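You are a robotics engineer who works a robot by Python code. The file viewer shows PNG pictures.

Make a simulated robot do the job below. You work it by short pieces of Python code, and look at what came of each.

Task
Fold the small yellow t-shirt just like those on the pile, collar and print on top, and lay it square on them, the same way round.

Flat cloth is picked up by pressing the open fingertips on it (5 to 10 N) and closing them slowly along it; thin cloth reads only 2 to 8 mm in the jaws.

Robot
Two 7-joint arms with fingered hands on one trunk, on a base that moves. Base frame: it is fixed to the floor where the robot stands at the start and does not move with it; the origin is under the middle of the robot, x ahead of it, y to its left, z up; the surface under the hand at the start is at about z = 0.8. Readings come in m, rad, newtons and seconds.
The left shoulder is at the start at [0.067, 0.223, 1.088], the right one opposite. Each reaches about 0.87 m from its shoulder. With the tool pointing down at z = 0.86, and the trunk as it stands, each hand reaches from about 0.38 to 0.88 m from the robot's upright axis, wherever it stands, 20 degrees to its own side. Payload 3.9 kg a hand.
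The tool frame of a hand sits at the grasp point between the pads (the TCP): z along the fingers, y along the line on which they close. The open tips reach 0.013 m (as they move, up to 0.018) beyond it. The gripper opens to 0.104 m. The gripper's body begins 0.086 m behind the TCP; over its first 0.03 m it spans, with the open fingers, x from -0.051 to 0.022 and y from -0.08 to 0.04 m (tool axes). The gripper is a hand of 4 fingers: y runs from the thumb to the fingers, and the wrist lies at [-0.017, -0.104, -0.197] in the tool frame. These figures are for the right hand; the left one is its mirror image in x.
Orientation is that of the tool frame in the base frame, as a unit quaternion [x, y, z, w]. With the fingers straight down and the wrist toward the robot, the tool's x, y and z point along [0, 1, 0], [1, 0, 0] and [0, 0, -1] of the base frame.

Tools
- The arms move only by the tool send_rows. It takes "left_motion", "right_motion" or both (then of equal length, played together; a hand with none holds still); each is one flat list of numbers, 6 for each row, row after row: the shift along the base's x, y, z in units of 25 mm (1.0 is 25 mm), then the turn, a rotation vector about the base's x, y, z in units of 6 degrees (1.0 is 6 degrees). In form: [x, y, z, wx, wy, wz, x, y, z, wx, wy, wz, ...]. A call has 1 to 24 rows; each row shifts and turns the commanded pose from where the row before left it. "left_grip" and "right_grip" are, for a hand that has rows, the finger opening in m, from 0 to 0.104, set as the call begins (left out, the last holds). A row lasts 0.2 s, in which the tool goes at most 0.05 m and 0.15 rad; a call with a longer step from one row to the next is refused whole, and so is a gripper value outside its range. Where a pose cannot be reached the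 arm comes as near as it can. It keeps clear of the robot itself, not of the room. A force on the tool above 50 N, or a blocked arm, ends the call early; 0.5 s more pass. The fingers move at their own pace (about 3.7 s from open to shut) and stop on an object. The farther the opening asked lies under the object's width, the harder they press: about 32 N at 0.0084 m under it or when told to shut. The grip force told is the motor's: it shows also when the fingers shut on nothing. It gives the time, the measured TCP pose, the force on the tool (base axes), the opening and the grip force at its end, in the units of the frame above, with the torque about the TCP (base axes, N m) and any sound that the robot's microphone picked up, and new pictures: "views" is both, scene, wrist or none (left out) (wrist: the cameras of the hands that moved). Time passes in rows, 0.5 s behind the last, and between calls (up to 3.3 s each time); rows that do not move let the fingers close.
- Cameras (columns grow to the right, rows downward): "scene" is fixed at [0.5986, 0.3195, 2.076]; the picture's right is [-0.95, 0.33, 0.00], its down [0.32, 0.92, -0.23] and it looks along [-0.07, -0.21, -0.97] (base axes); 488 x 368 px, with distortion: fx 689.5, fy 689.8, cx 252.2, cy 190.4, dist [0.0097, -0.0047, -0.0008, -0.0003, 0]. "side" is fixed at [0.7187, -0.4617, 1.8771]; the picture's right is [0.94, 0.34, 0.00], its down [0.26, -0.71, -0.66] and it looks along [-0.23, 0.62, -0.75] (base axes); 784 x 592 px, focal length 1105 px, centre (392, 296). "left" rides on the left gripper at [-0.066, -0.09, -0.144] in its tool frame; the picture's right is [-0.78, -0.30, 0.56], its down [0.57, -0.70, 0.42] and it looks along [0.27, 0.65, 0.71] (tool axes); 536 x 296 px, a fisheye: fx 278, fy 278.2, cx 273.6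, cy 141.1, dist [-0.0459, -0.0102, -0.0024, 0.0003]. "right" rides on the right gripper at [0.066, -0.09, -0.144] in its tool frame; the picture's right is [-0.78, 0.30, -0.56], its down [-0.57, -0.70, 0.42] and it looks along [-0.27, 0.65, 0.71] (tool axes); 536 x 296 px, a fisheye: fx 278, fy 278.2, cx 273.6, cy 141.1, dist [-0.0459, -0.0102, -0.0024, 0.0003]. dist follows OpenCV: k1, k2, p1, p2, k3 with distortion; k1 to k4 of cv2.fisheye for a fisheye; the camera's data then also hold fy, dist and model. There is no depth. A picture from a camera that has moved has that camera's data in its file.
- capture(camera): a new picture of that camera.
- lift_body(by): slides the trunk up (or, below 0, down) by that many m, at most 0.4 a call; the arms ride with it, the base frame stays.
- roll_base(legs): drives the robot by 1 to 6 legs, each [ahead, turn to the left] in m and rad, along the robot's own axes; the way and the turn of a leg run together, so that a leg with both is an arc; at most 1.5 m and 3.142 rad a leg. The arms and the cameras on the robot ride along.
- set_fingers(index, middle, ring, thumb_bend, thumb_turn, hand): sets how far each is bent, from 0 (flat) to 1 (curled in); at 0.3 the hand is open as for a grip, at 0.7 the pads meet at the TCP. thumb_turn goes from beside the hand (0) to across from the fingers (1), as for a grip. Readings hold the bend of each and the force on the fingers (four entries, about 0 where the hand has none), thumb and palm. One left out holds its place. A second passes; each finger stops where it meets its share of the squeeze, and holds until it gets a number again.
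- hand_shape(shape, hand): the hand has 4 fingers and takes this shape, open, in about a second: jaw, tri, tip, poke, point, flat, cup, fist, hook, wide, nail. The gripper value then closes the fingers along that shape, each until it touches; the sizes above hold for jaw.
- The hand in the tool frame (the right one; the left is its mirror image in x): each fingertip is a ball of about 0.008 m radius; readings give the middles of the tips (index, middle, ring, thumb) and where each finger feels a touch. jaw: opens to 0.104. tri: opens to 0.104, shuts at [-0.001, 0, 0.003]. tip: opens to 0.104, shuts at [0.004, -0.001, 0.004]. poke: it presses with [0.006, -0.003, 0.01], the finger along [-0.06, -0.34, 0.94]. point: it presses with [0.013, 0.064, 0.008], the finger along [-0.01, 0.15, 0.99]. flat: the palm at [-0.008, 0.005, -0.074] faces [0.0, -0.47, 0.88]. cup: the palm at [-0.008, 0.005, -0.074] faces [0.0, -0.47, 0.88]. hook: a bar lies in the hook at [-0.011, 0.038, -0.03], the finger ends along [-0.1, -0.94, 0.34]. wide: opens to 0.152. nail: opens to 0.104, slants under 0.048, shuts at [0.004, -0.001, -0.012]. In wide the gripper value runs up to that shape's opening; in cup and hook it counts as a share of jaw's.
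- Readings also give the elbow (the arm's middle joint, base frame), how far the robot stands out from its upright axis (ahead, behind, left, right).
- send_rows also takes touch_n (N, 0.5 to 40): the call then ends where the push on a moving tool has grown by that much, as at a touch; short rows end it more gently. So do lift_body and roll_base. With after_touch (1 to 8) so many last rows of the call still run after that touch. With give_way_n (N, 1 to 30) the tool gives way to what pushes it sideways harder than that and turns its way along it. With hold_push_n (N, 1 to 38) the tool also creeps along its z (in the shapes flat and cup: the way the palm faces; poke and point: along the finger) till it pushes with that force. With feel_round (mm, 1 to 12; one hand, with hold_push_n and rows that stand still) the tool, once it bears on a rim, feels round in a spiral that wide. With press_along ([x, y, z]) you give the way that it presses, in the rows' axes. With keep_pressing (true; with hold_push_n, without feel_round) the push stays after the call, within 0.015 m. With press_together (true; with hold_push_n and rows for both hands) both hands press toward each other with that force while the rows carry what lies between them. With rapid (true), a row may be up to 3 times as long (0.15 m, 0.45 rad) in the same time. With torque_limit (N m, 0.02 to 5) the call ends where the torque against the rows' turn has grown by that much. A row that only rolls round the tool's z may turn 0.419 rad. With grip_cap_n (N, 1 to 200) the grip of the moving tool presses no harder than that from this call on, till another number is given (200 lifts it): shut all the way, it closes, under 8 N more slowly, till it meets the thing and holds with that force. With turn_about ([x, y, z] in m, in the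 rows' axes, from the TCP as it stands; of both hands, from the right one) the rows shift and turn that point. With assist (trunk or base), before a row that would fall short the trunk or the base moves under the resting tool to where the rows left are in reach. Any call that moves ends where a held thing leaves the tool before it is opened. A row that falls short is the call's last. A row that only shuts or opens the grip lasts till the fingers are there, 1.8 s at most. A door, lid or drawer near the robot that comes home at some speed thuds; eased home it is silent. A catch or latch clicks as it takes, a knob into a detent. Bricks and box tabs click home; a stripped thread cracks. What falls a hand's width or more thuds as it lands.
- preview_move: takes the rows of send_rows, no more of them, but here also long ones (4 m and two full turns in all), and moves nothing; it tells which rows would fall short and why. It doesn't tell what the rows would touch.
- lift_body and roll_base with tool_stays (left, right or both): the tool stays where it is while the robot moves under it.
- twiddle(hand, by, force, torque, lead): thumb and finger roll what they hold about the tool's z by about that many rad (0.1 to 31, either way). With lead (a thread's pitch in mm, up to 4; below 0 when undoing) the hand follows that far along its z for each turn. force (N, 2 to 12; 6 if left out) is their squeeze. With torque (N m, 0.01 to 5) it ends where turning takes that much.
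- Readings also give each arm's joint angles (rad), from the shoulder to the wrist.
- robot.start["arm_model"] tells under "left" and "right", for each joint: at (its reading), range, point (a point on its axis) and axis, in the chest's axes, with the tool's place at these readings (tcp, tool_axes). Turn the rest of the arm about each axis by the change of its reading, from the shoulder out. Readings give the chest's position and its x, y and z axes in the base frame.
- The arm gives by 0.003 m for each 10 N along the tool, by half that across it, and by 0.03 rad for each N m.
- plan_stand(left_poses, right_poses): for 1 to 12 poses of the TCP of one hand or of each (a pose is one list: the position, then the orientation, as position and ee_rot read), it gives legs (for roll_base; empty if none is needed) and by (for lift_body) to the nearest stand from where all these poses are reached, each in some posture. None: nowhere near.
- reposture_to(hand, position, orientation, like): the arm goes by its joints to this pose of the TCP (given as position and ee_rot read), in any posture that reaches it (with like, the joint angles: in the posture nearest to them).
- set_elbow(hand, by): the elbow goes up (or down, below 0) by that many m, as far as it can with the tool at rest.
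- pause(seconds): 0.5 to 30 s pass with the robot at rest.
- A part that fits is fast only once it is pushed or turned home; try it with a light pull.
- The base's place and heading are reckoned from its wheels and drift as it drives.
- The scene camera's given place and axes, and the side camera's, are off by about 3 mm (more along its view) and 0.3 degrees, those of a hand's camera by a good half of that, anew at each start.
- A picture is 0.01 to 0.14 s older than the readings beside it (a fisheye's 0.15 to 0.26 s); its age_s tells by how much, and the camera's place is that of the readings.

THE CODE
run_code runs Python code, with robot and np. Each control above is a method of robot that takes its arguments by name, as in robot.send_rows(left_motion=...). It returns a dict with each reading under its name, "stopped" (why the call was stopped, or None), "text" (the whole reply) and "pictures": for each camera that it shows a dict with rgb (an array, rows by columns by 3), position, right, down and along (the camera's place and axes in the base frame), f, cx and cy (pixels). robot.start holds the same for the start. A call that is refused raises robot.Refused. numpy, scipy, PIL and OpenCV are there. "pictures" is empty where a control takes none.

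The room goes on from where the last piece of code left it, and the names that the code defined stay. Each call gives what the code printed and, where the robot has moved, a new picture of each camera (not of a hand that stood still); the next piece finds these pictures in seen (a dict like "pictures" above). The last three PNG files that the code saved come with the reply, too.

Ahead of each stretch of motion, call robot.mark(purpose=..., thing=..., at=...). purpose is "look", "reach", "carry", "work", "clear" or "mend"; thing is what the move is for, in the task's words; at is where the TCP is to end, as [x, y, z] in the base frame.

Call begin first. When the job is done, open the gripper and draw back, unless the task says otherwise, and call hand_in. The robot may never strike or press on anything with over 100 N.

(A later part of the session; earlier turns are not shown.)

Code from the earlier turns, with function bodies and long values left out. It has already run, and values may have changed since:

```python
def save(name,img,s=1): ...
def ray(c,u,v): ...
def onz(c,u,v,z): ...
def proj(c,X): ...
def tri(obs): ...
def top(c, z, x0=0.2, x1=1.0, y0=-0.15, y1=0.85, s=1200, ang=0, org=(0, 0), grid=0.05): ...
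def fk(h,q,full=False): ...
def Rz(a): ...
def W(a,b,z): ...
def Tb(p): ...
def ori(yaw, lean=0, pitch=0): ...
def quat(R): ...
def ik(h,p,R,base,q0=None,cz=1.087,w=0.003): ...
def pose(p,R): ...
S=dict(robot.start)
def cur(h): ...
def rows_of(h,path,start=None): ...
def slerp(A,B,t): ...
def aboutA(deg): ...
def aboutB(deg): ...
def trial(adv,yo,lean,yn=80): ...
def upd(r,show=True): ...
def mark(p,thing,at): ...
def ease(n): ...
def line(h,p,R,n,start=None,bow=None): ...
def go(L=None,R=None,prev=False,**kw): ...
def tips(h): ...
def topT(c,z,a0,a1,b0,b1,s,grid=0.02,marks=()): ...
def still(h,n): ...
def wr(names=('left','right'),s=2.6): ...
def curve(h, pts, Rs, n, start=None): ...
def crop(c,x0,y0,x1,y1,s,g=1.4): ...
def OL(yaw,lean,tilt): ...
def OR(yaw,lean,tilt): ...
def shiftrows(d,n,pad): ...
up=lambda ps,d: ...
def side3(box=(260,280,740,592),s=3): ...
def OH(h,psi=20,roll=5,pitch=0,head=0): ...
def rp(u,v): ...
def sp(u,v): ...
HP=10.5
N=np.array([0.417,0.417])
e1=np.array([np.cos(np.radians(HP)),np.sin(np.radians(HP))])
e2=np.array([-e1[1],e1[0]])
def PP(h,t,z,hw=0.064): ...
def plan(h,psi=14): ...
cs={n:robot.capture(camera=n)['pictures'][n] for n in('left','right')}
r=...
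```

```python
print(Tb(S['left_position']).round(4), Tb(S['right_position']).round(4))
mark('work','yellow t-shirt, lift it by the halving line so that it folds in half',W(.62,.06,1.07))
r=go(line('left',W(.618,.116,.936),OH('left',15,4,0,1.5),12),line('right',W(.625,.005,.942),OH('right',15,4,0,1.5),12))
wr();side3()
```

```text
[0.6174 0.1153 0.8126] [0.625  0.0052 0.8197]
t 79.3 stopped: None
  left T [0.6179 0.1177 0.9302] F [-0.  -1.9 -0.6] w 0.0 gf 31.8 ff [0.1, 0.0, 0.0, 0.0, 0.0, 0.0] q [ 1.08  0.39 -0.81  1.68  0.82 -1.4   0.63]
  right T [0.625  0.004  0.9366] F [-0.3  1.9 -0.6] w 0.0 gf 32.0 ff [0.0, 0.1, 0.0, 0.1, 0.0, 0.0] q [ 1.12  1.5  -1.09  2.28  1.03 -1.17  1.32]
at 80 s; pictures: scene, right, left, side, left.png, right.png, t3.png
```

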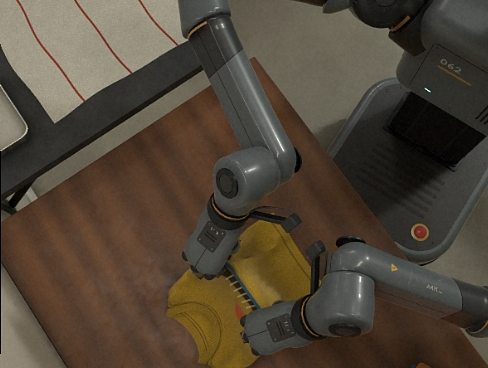

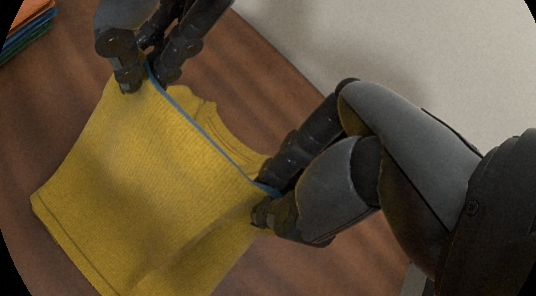

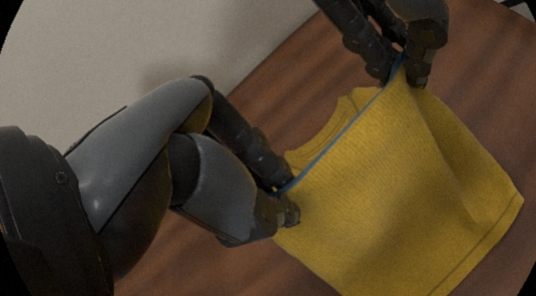

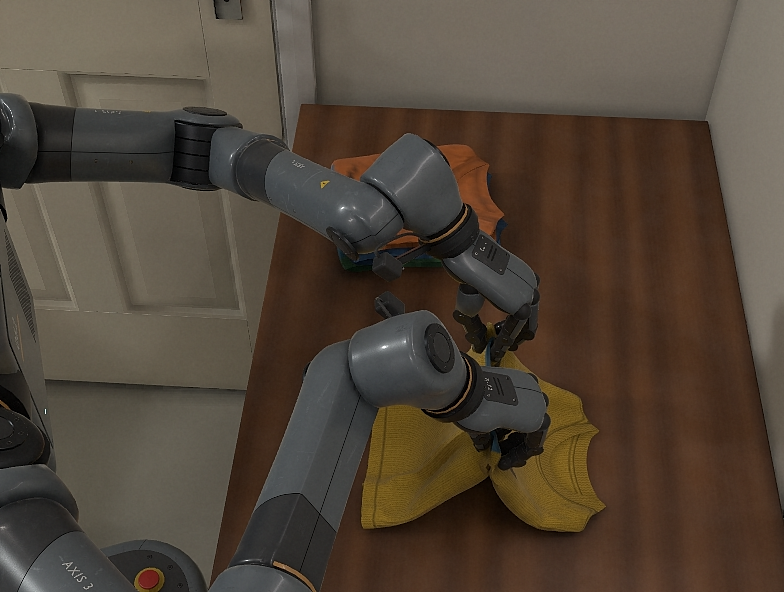

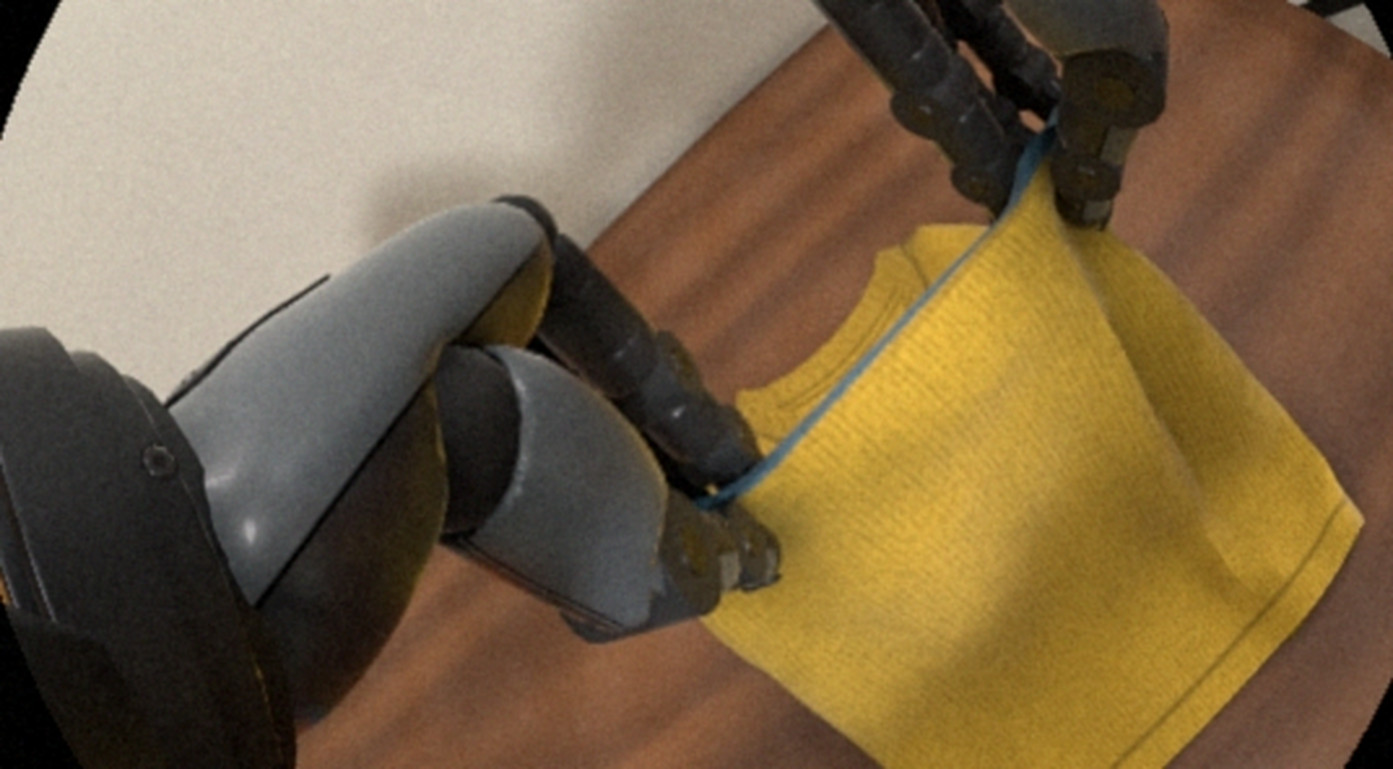

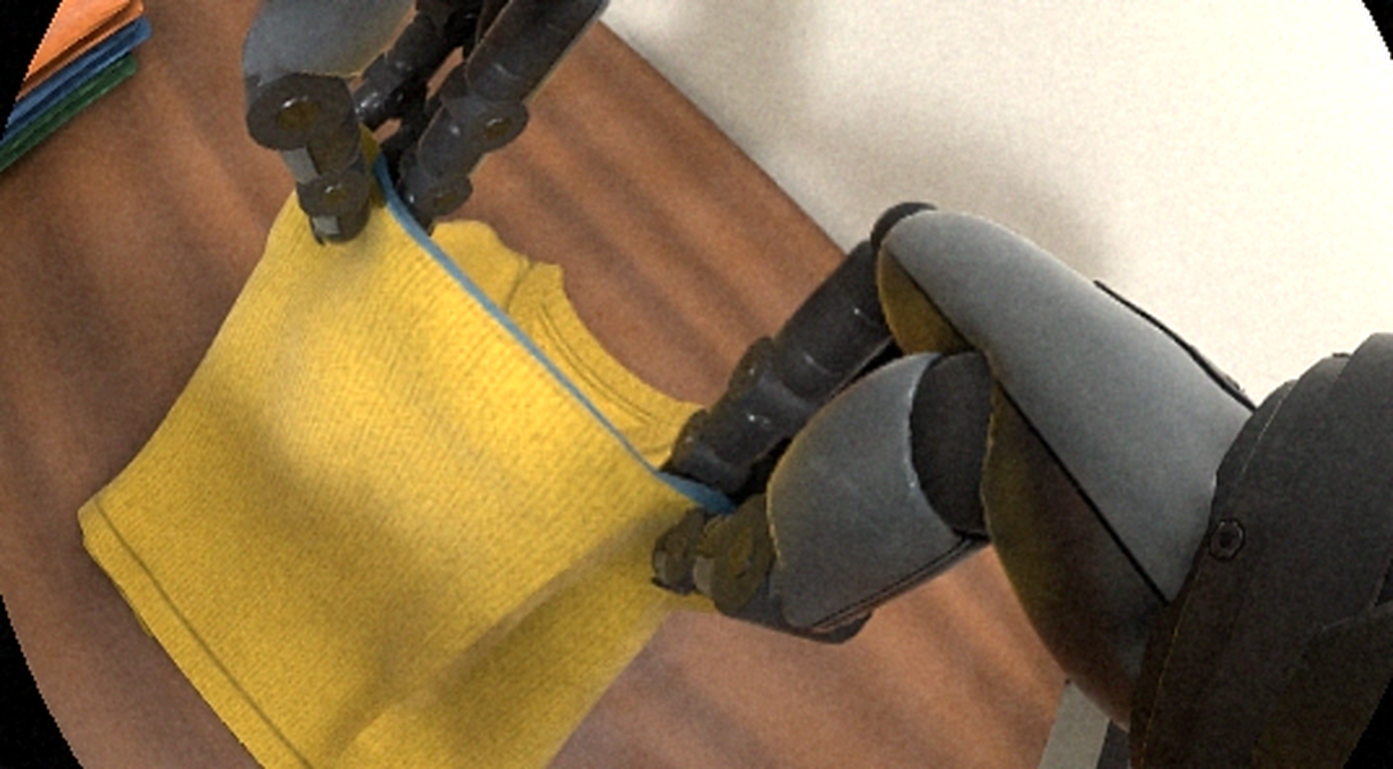

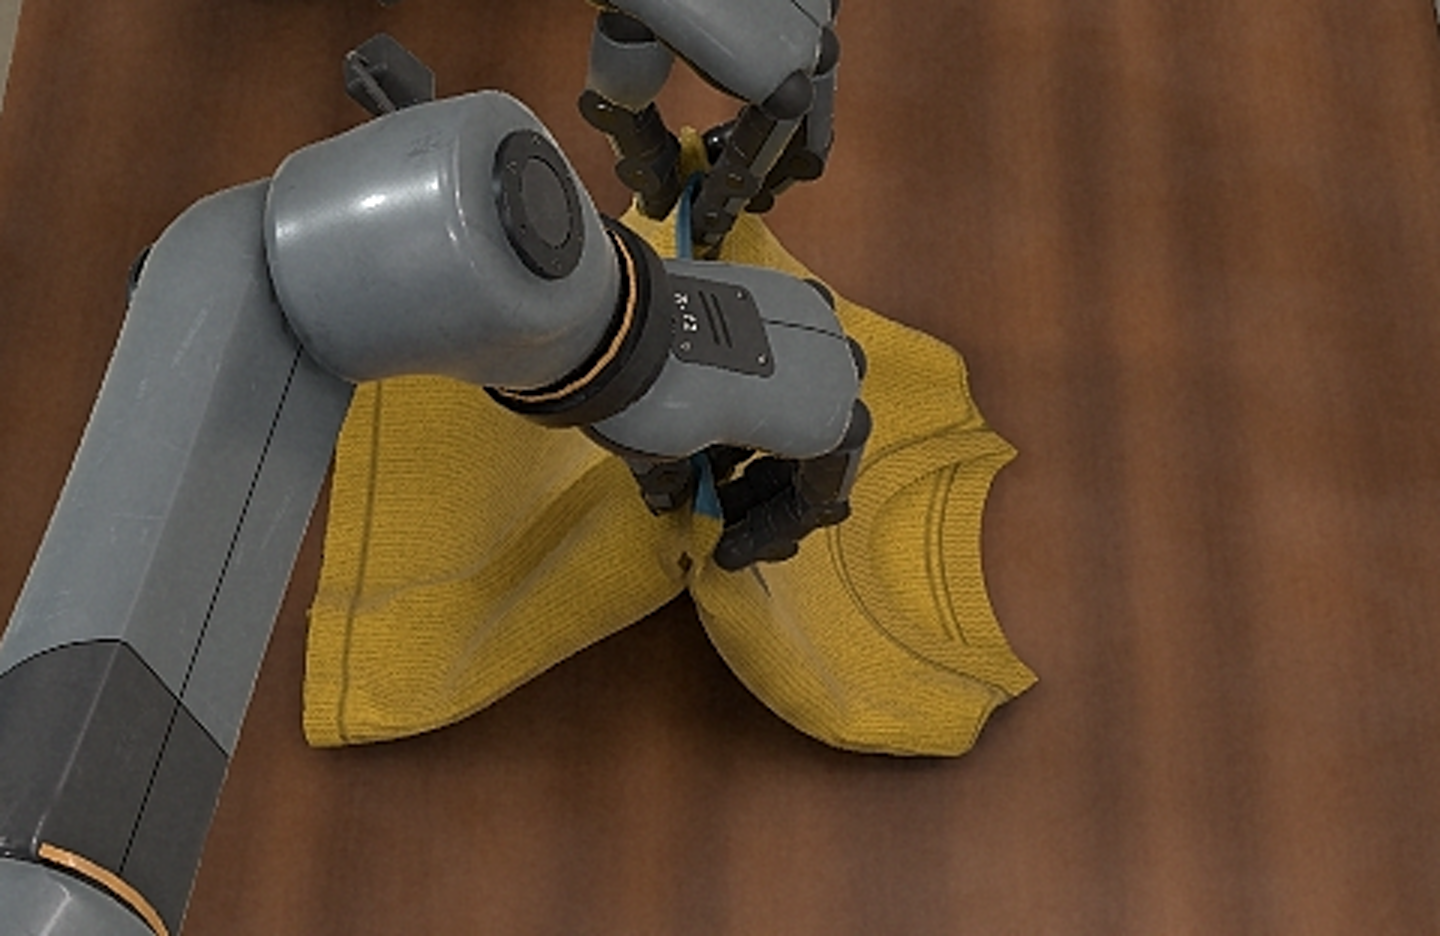

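```python
print(Tb(S['left_position']).round(4),Tb(S['right_position']).round(4))
HW=0.0565
def pair(c,head,z,pitch,psi=15):
    d=np.array([-np.sin(np.radians(head)),np.cos(np.radians(head))])
    pl=np.array(c)+d*HW;pr=np.array(c)-d*HW
    return ((pl[0],pl[1],z-.003),OH('left',psi,4,pitch,head-2)),((pr[0],pr[1],z+.003),OH('right',psi,4,pitch,head-2))
def both(wps,n):
    ps=[pair(*w) for w in wps]
    return curve('left',[p[0][0] for p in ps],[p[0][1] for p in ps],n),curve('right',[p[1][0] for p in ps],[p[1][1] for p in ps],n)
mark('carry','yellow t-shirt, to the pile',W(.435,.42,.88))
L,R=both([((.6215,.062),3.6,1.005,2),((.622,.085),4.2,1.07,8)],14)
print([round(np.linalg.norm(a[0]-b[0]),4) for a,b in zip(L,R)])
r=go(L,R)
wr();side3((260,180,740,560))
```

```text
[0.6179 0.1177 0.9302] [0.625  0.004  0.9366]
[np.float64(0.1142), np.float64(0.1142), np.float64(0.1141), np.float64(0.114), np.float64(0.1138), np.float64(0.1135), np.float64(0.1132), np.float64(0.1129), np.float64(0.1129), np.float64(0.1129), np.float64(0.113), np.float64(0.1131), np.float64(0.1131), np.float64(0.1132)]
t 82.8 stopped: None
  left T [0.6178 0.1417 1.0667] F [-0.4 -1.8 -0.8] w 0.0 gf 31.7 ff [0.1, 0.1, 0.0, 0.0, 0.0, 0.0] q [ 1.25  0.46 -0.66  1.73  0.9  -1.51  0.62]
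  right T [0.6265 0.0288 1.0722] F [ 0.2  1.5 -0.5] w 0.0 gf 32.1 ff [0.0, 0.0, 0.1, 0.1, 0.0, 0.0] q [ 1.36  1.46 -0.97  2.24  1.19 -1.36  1.24]
at 84 s; pictures: scene, right, left, side, left.png, right.png, t3.png
```

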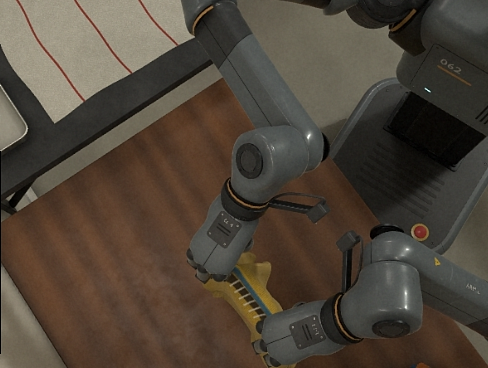

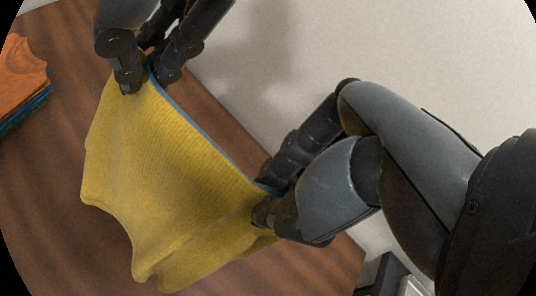

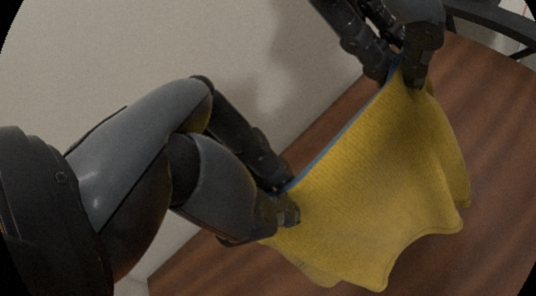

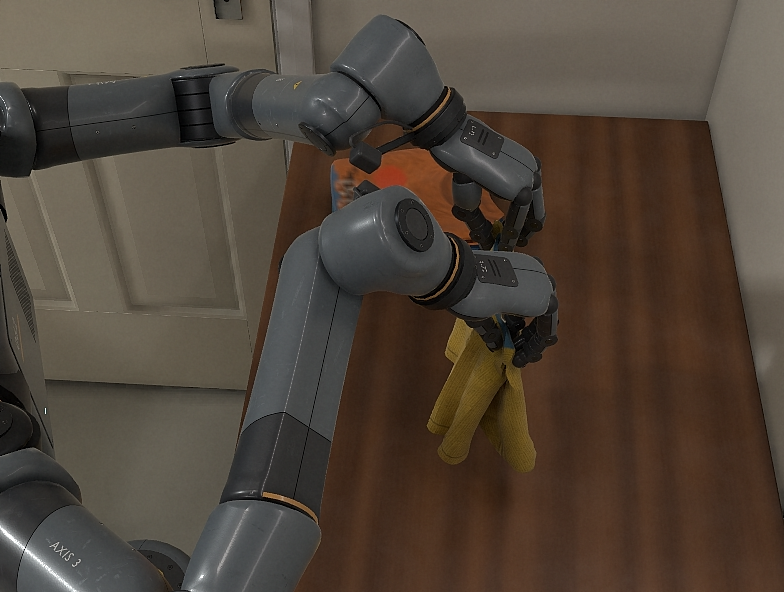

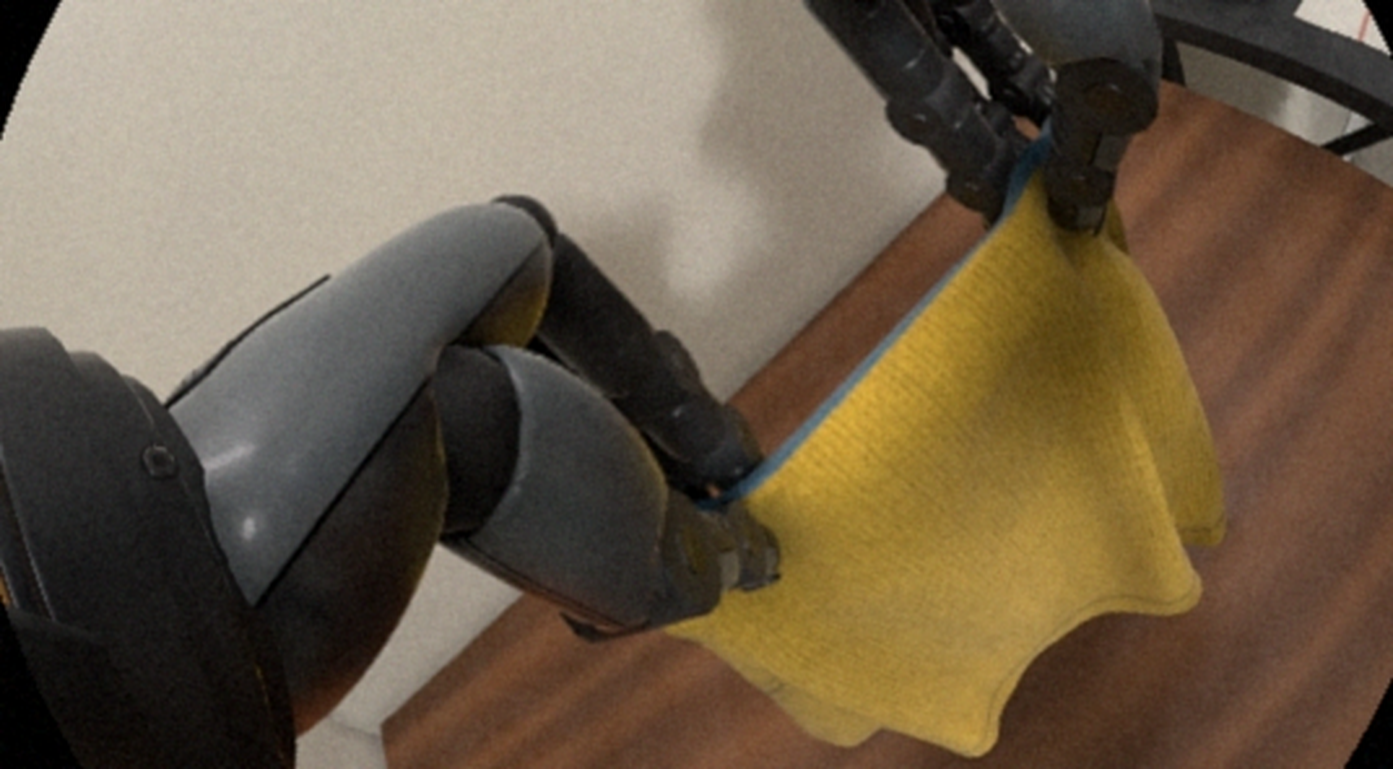

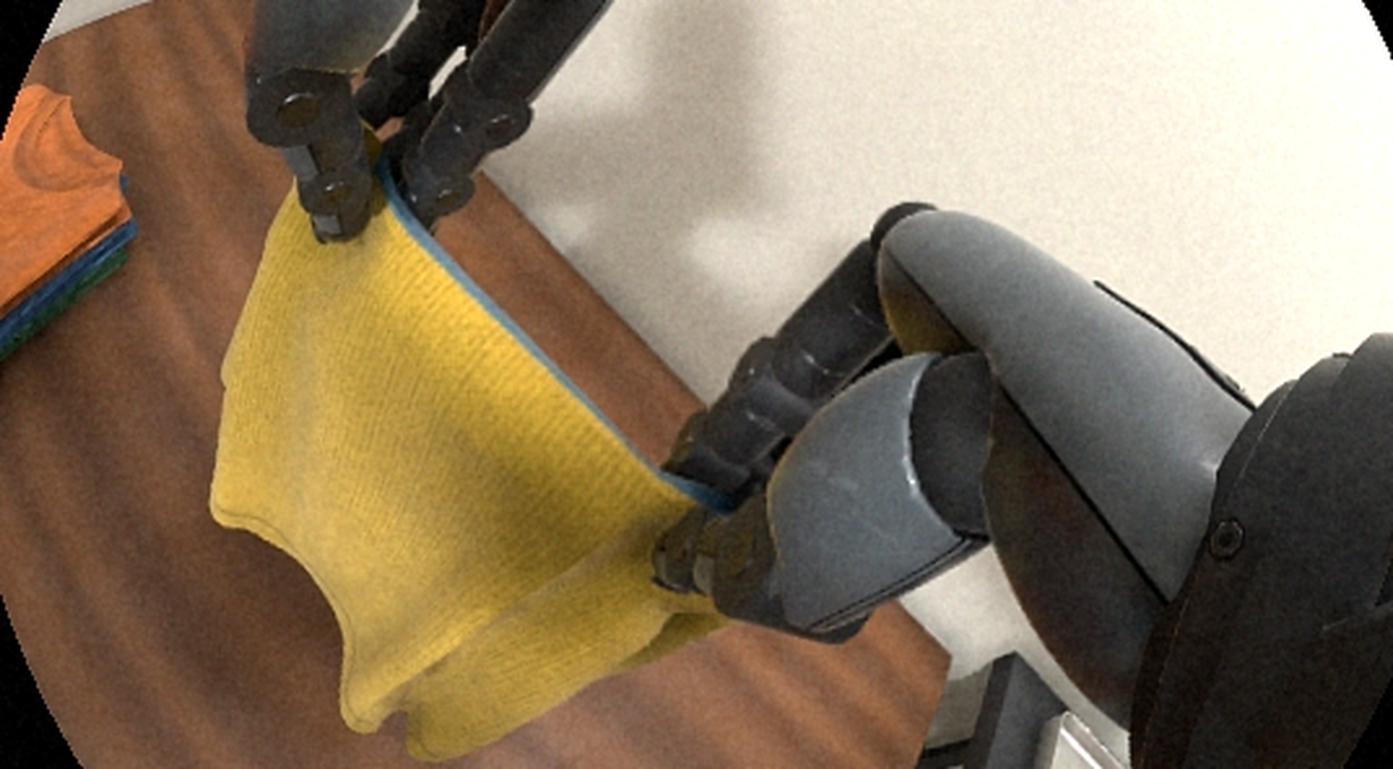

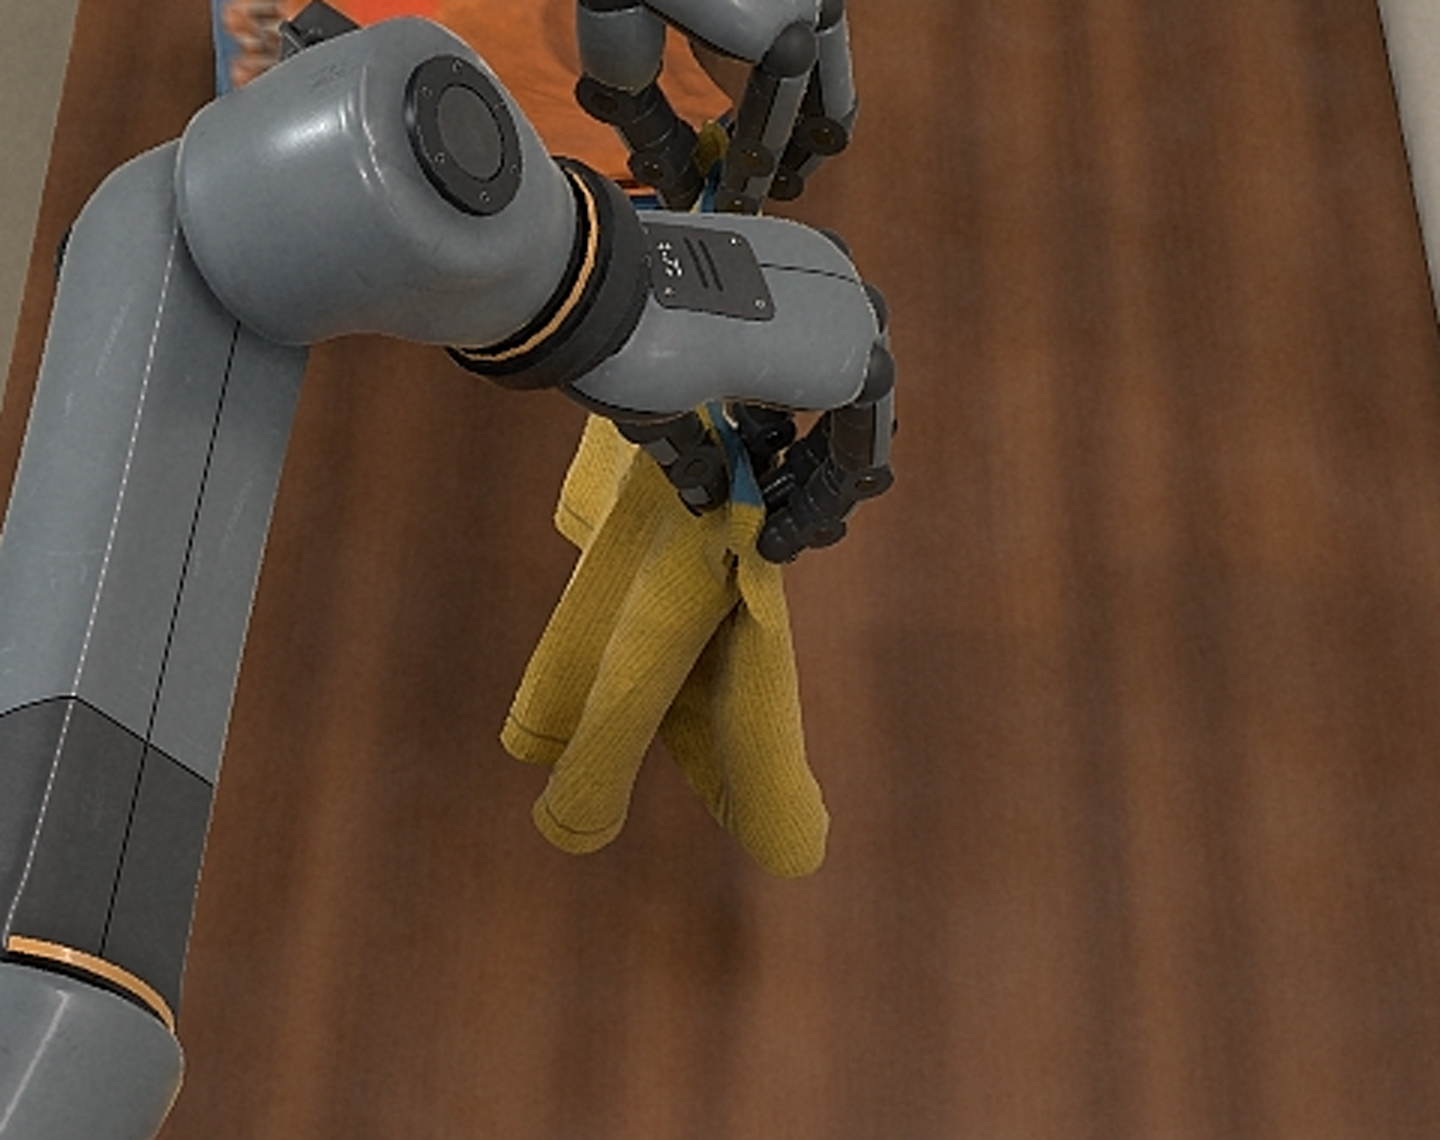

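```python
def ct(t,s=0): return tuple(N+e1*t+e2*s)
L,R=both([((.655,.22),7,1.082,20),((.678,.36),9.5,1.08,32),(ct(.268),HP,1.07,38)],22)
L2,R2=both([((.655,.22),7,1.082,20),((.678,.36),9.5,1.08,32),(ct(.268),HP,1.07,38),(ct(.262),HP,1.02,38),(ct(.13),HP,.97,38),(ct(.018),HP,.885,38),(ct(-.03),HP,.90,38)],24)
pv=robot.preview_move(left_motion=rows_of('left',L2),right_motion=rows_of('right',R2))['text'];print(pv)
if pv.startswith('every row'):
    r=go(L,R)
wr();side3((260,0,740,380))
```

```text
every row is in reach
left fingertips at the last pose, as now bent (base frame): [[0.242, 0.548, 0.895], [0.238, 0.565, 0.898], [0.229, 0.582, 0.901], [0.225, 0.553, 0.887]]
right fingertips at the last pose, as now bent (base frame): [[0.285, 0.461, 0.901], [0.297, 0.448, 0.904], [0.304, 0.429, 0.906], [0.279, 0.445, 0.893]]
t 88.9 stopped: None
  left T [0.6709 0.5213 1.0667] F [-0.1 -1.8  0.4] w 0.0 gf 32.3 ff [0.1, 0.1, 0.0, 0.0, 0.1, 0.0] q [ 0.91  0.82 -0.28  1.41  1.11 -0.81 -0.19]
  right T [0.6918 0.41   1.0732] F [ 1.4  0.9 -0.4] w 0.0 gf 32.1 ff [0.1, 0.0, 0.0, 0.0, 0.0, 0.0] q [ 1.71  0.21 -1.44  0.98  0.46 -1.1   1.42]
at 90 s; pictures: scene, right, left, side, left.png, right.png, t3.png
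```

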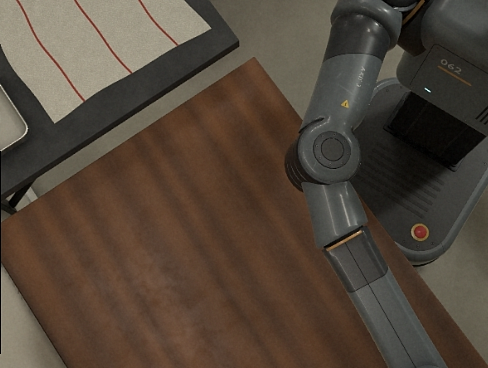

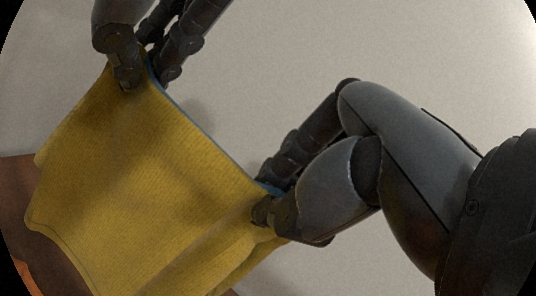

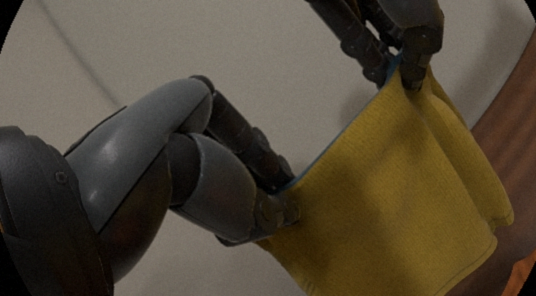

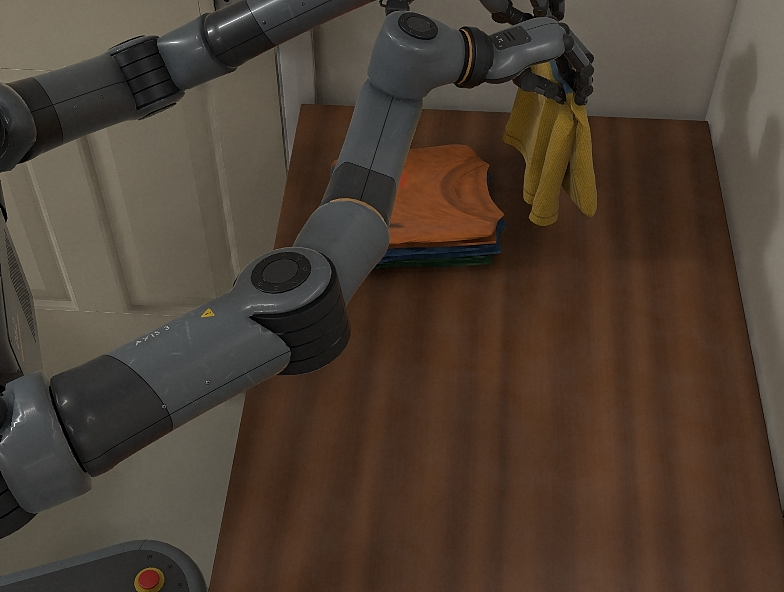

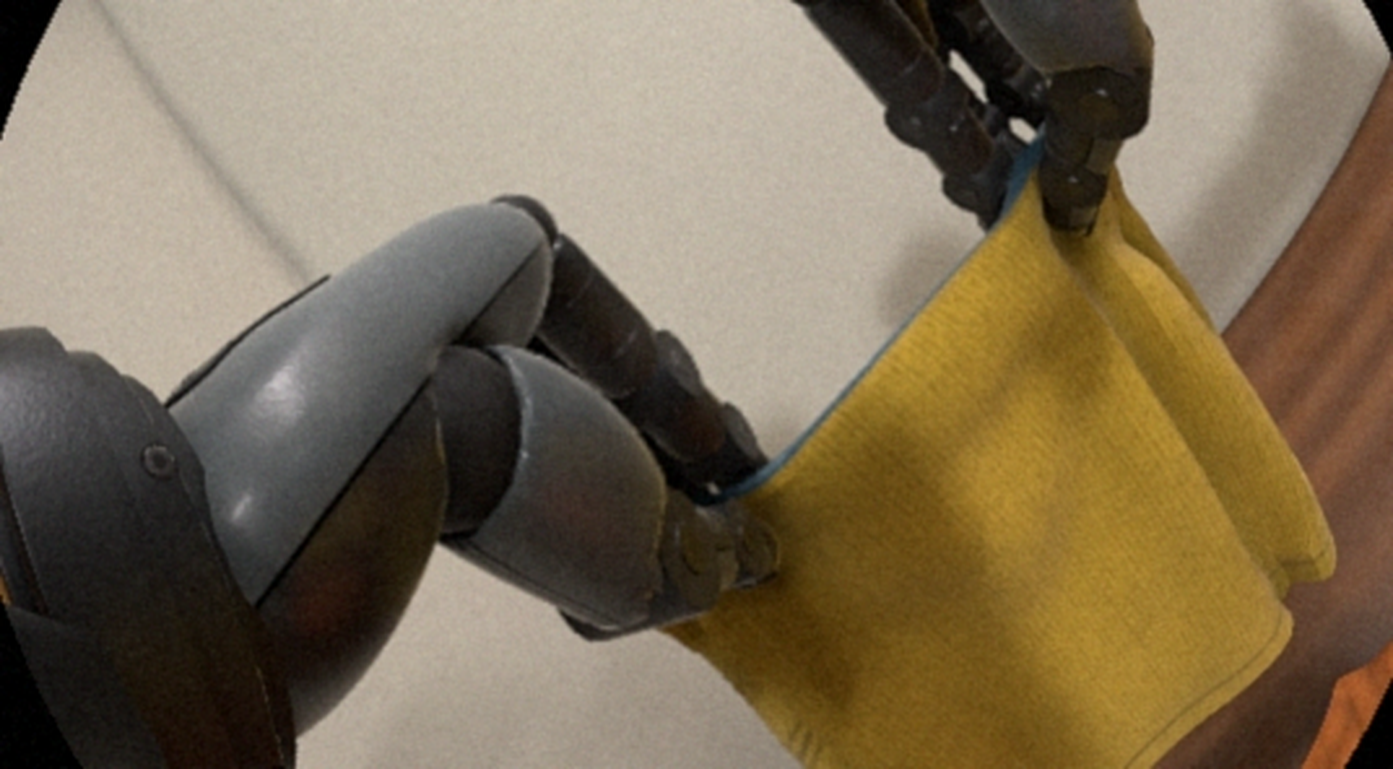

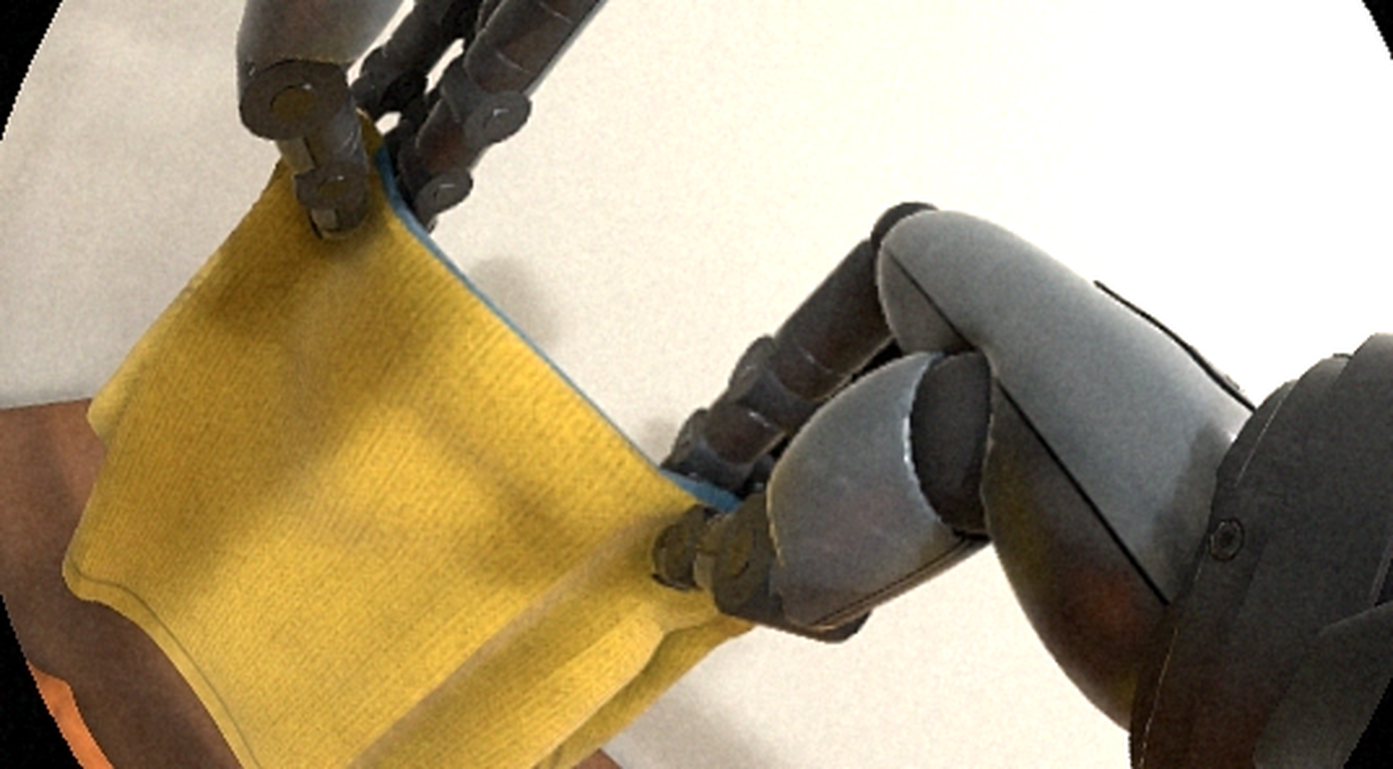

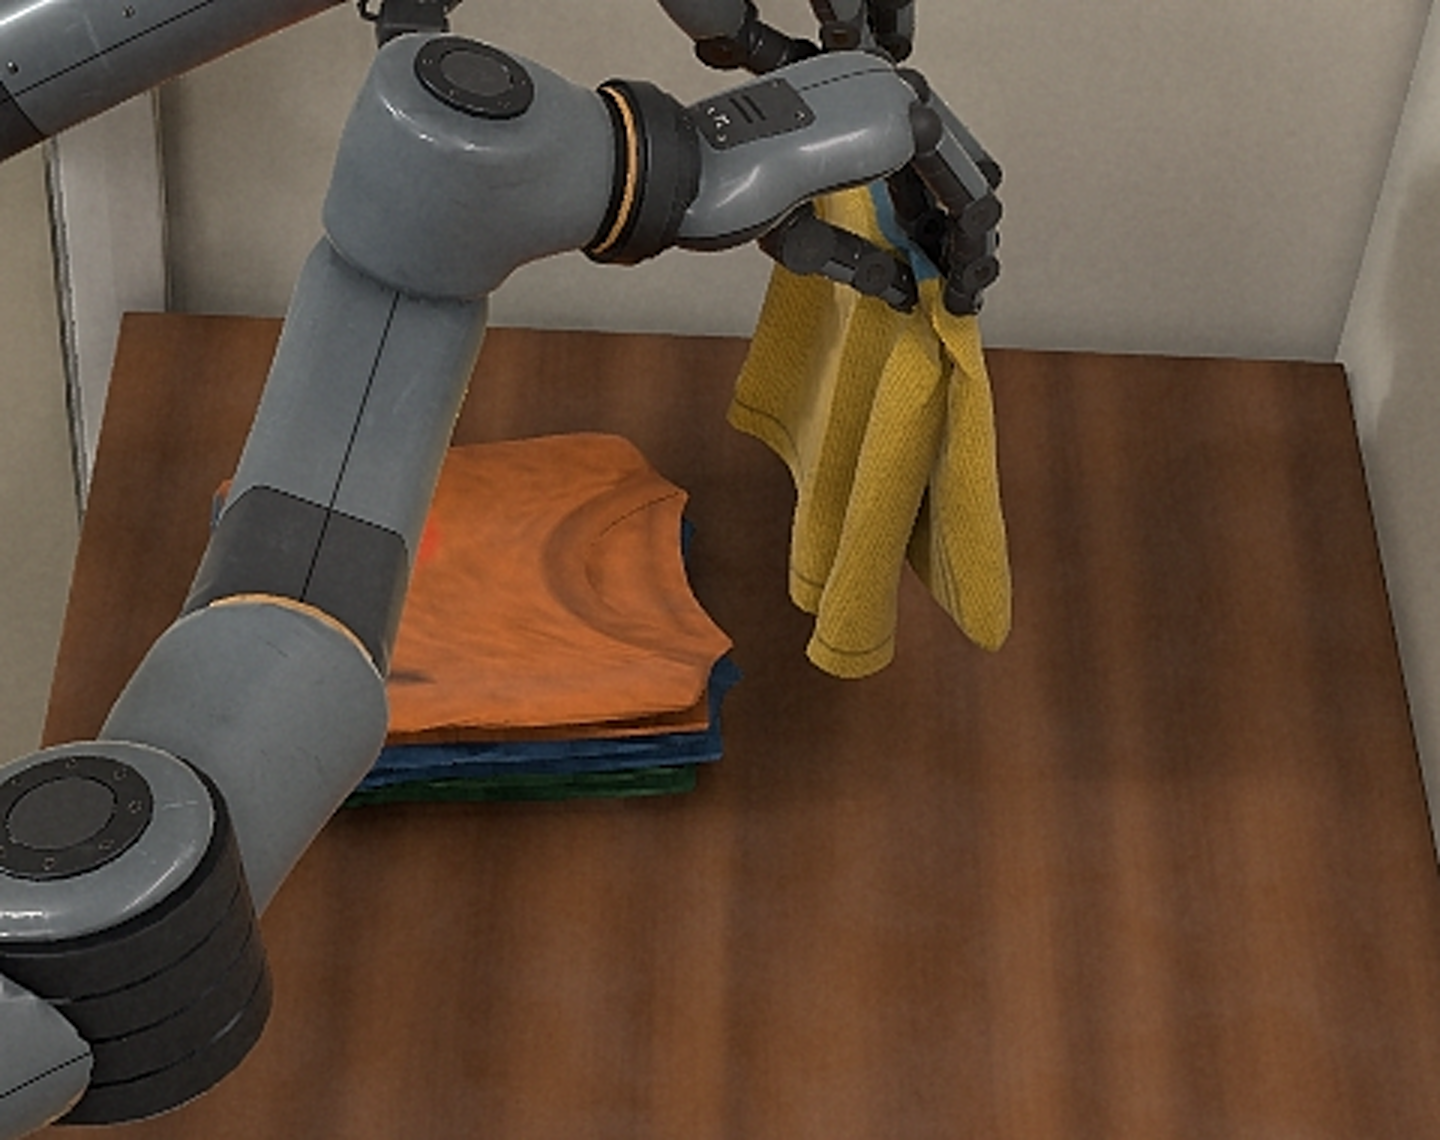

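```python
L,R=both([(ct(.250),HP,1.03,38),(ct(.195),HP,1.005,38),(ct(.125),HP,.968,38)],16)
r=go(L,R)
wr();side3((260,0,740,380))
```

```text
t 95.6 stopped: None
  left T [0.5284 0.4957 0.9653] F [ 0.1 -1.3  0. ] w 0.0 gf 32.1 ff [0.0, 0.0, 0.0, 0.0, 0.0, 0.0] q [ 0.25  0.97 -0.05  2.    1.03 -0.7  -0.04]
  right T [0.5499 0.3848 0.971 ] F [ 1.6  1.  -0.6] w 0.0 gf 32.4 ff [0.0, 0.0, 0.0, 0.0, 0.1, 0.1] q [ 1.56  0.27 -1.52  1.52  0.25 -1.5   1.7 ]
at 97 s; pictures: scene, right, left, side, left.png, right.png, t3.png
```

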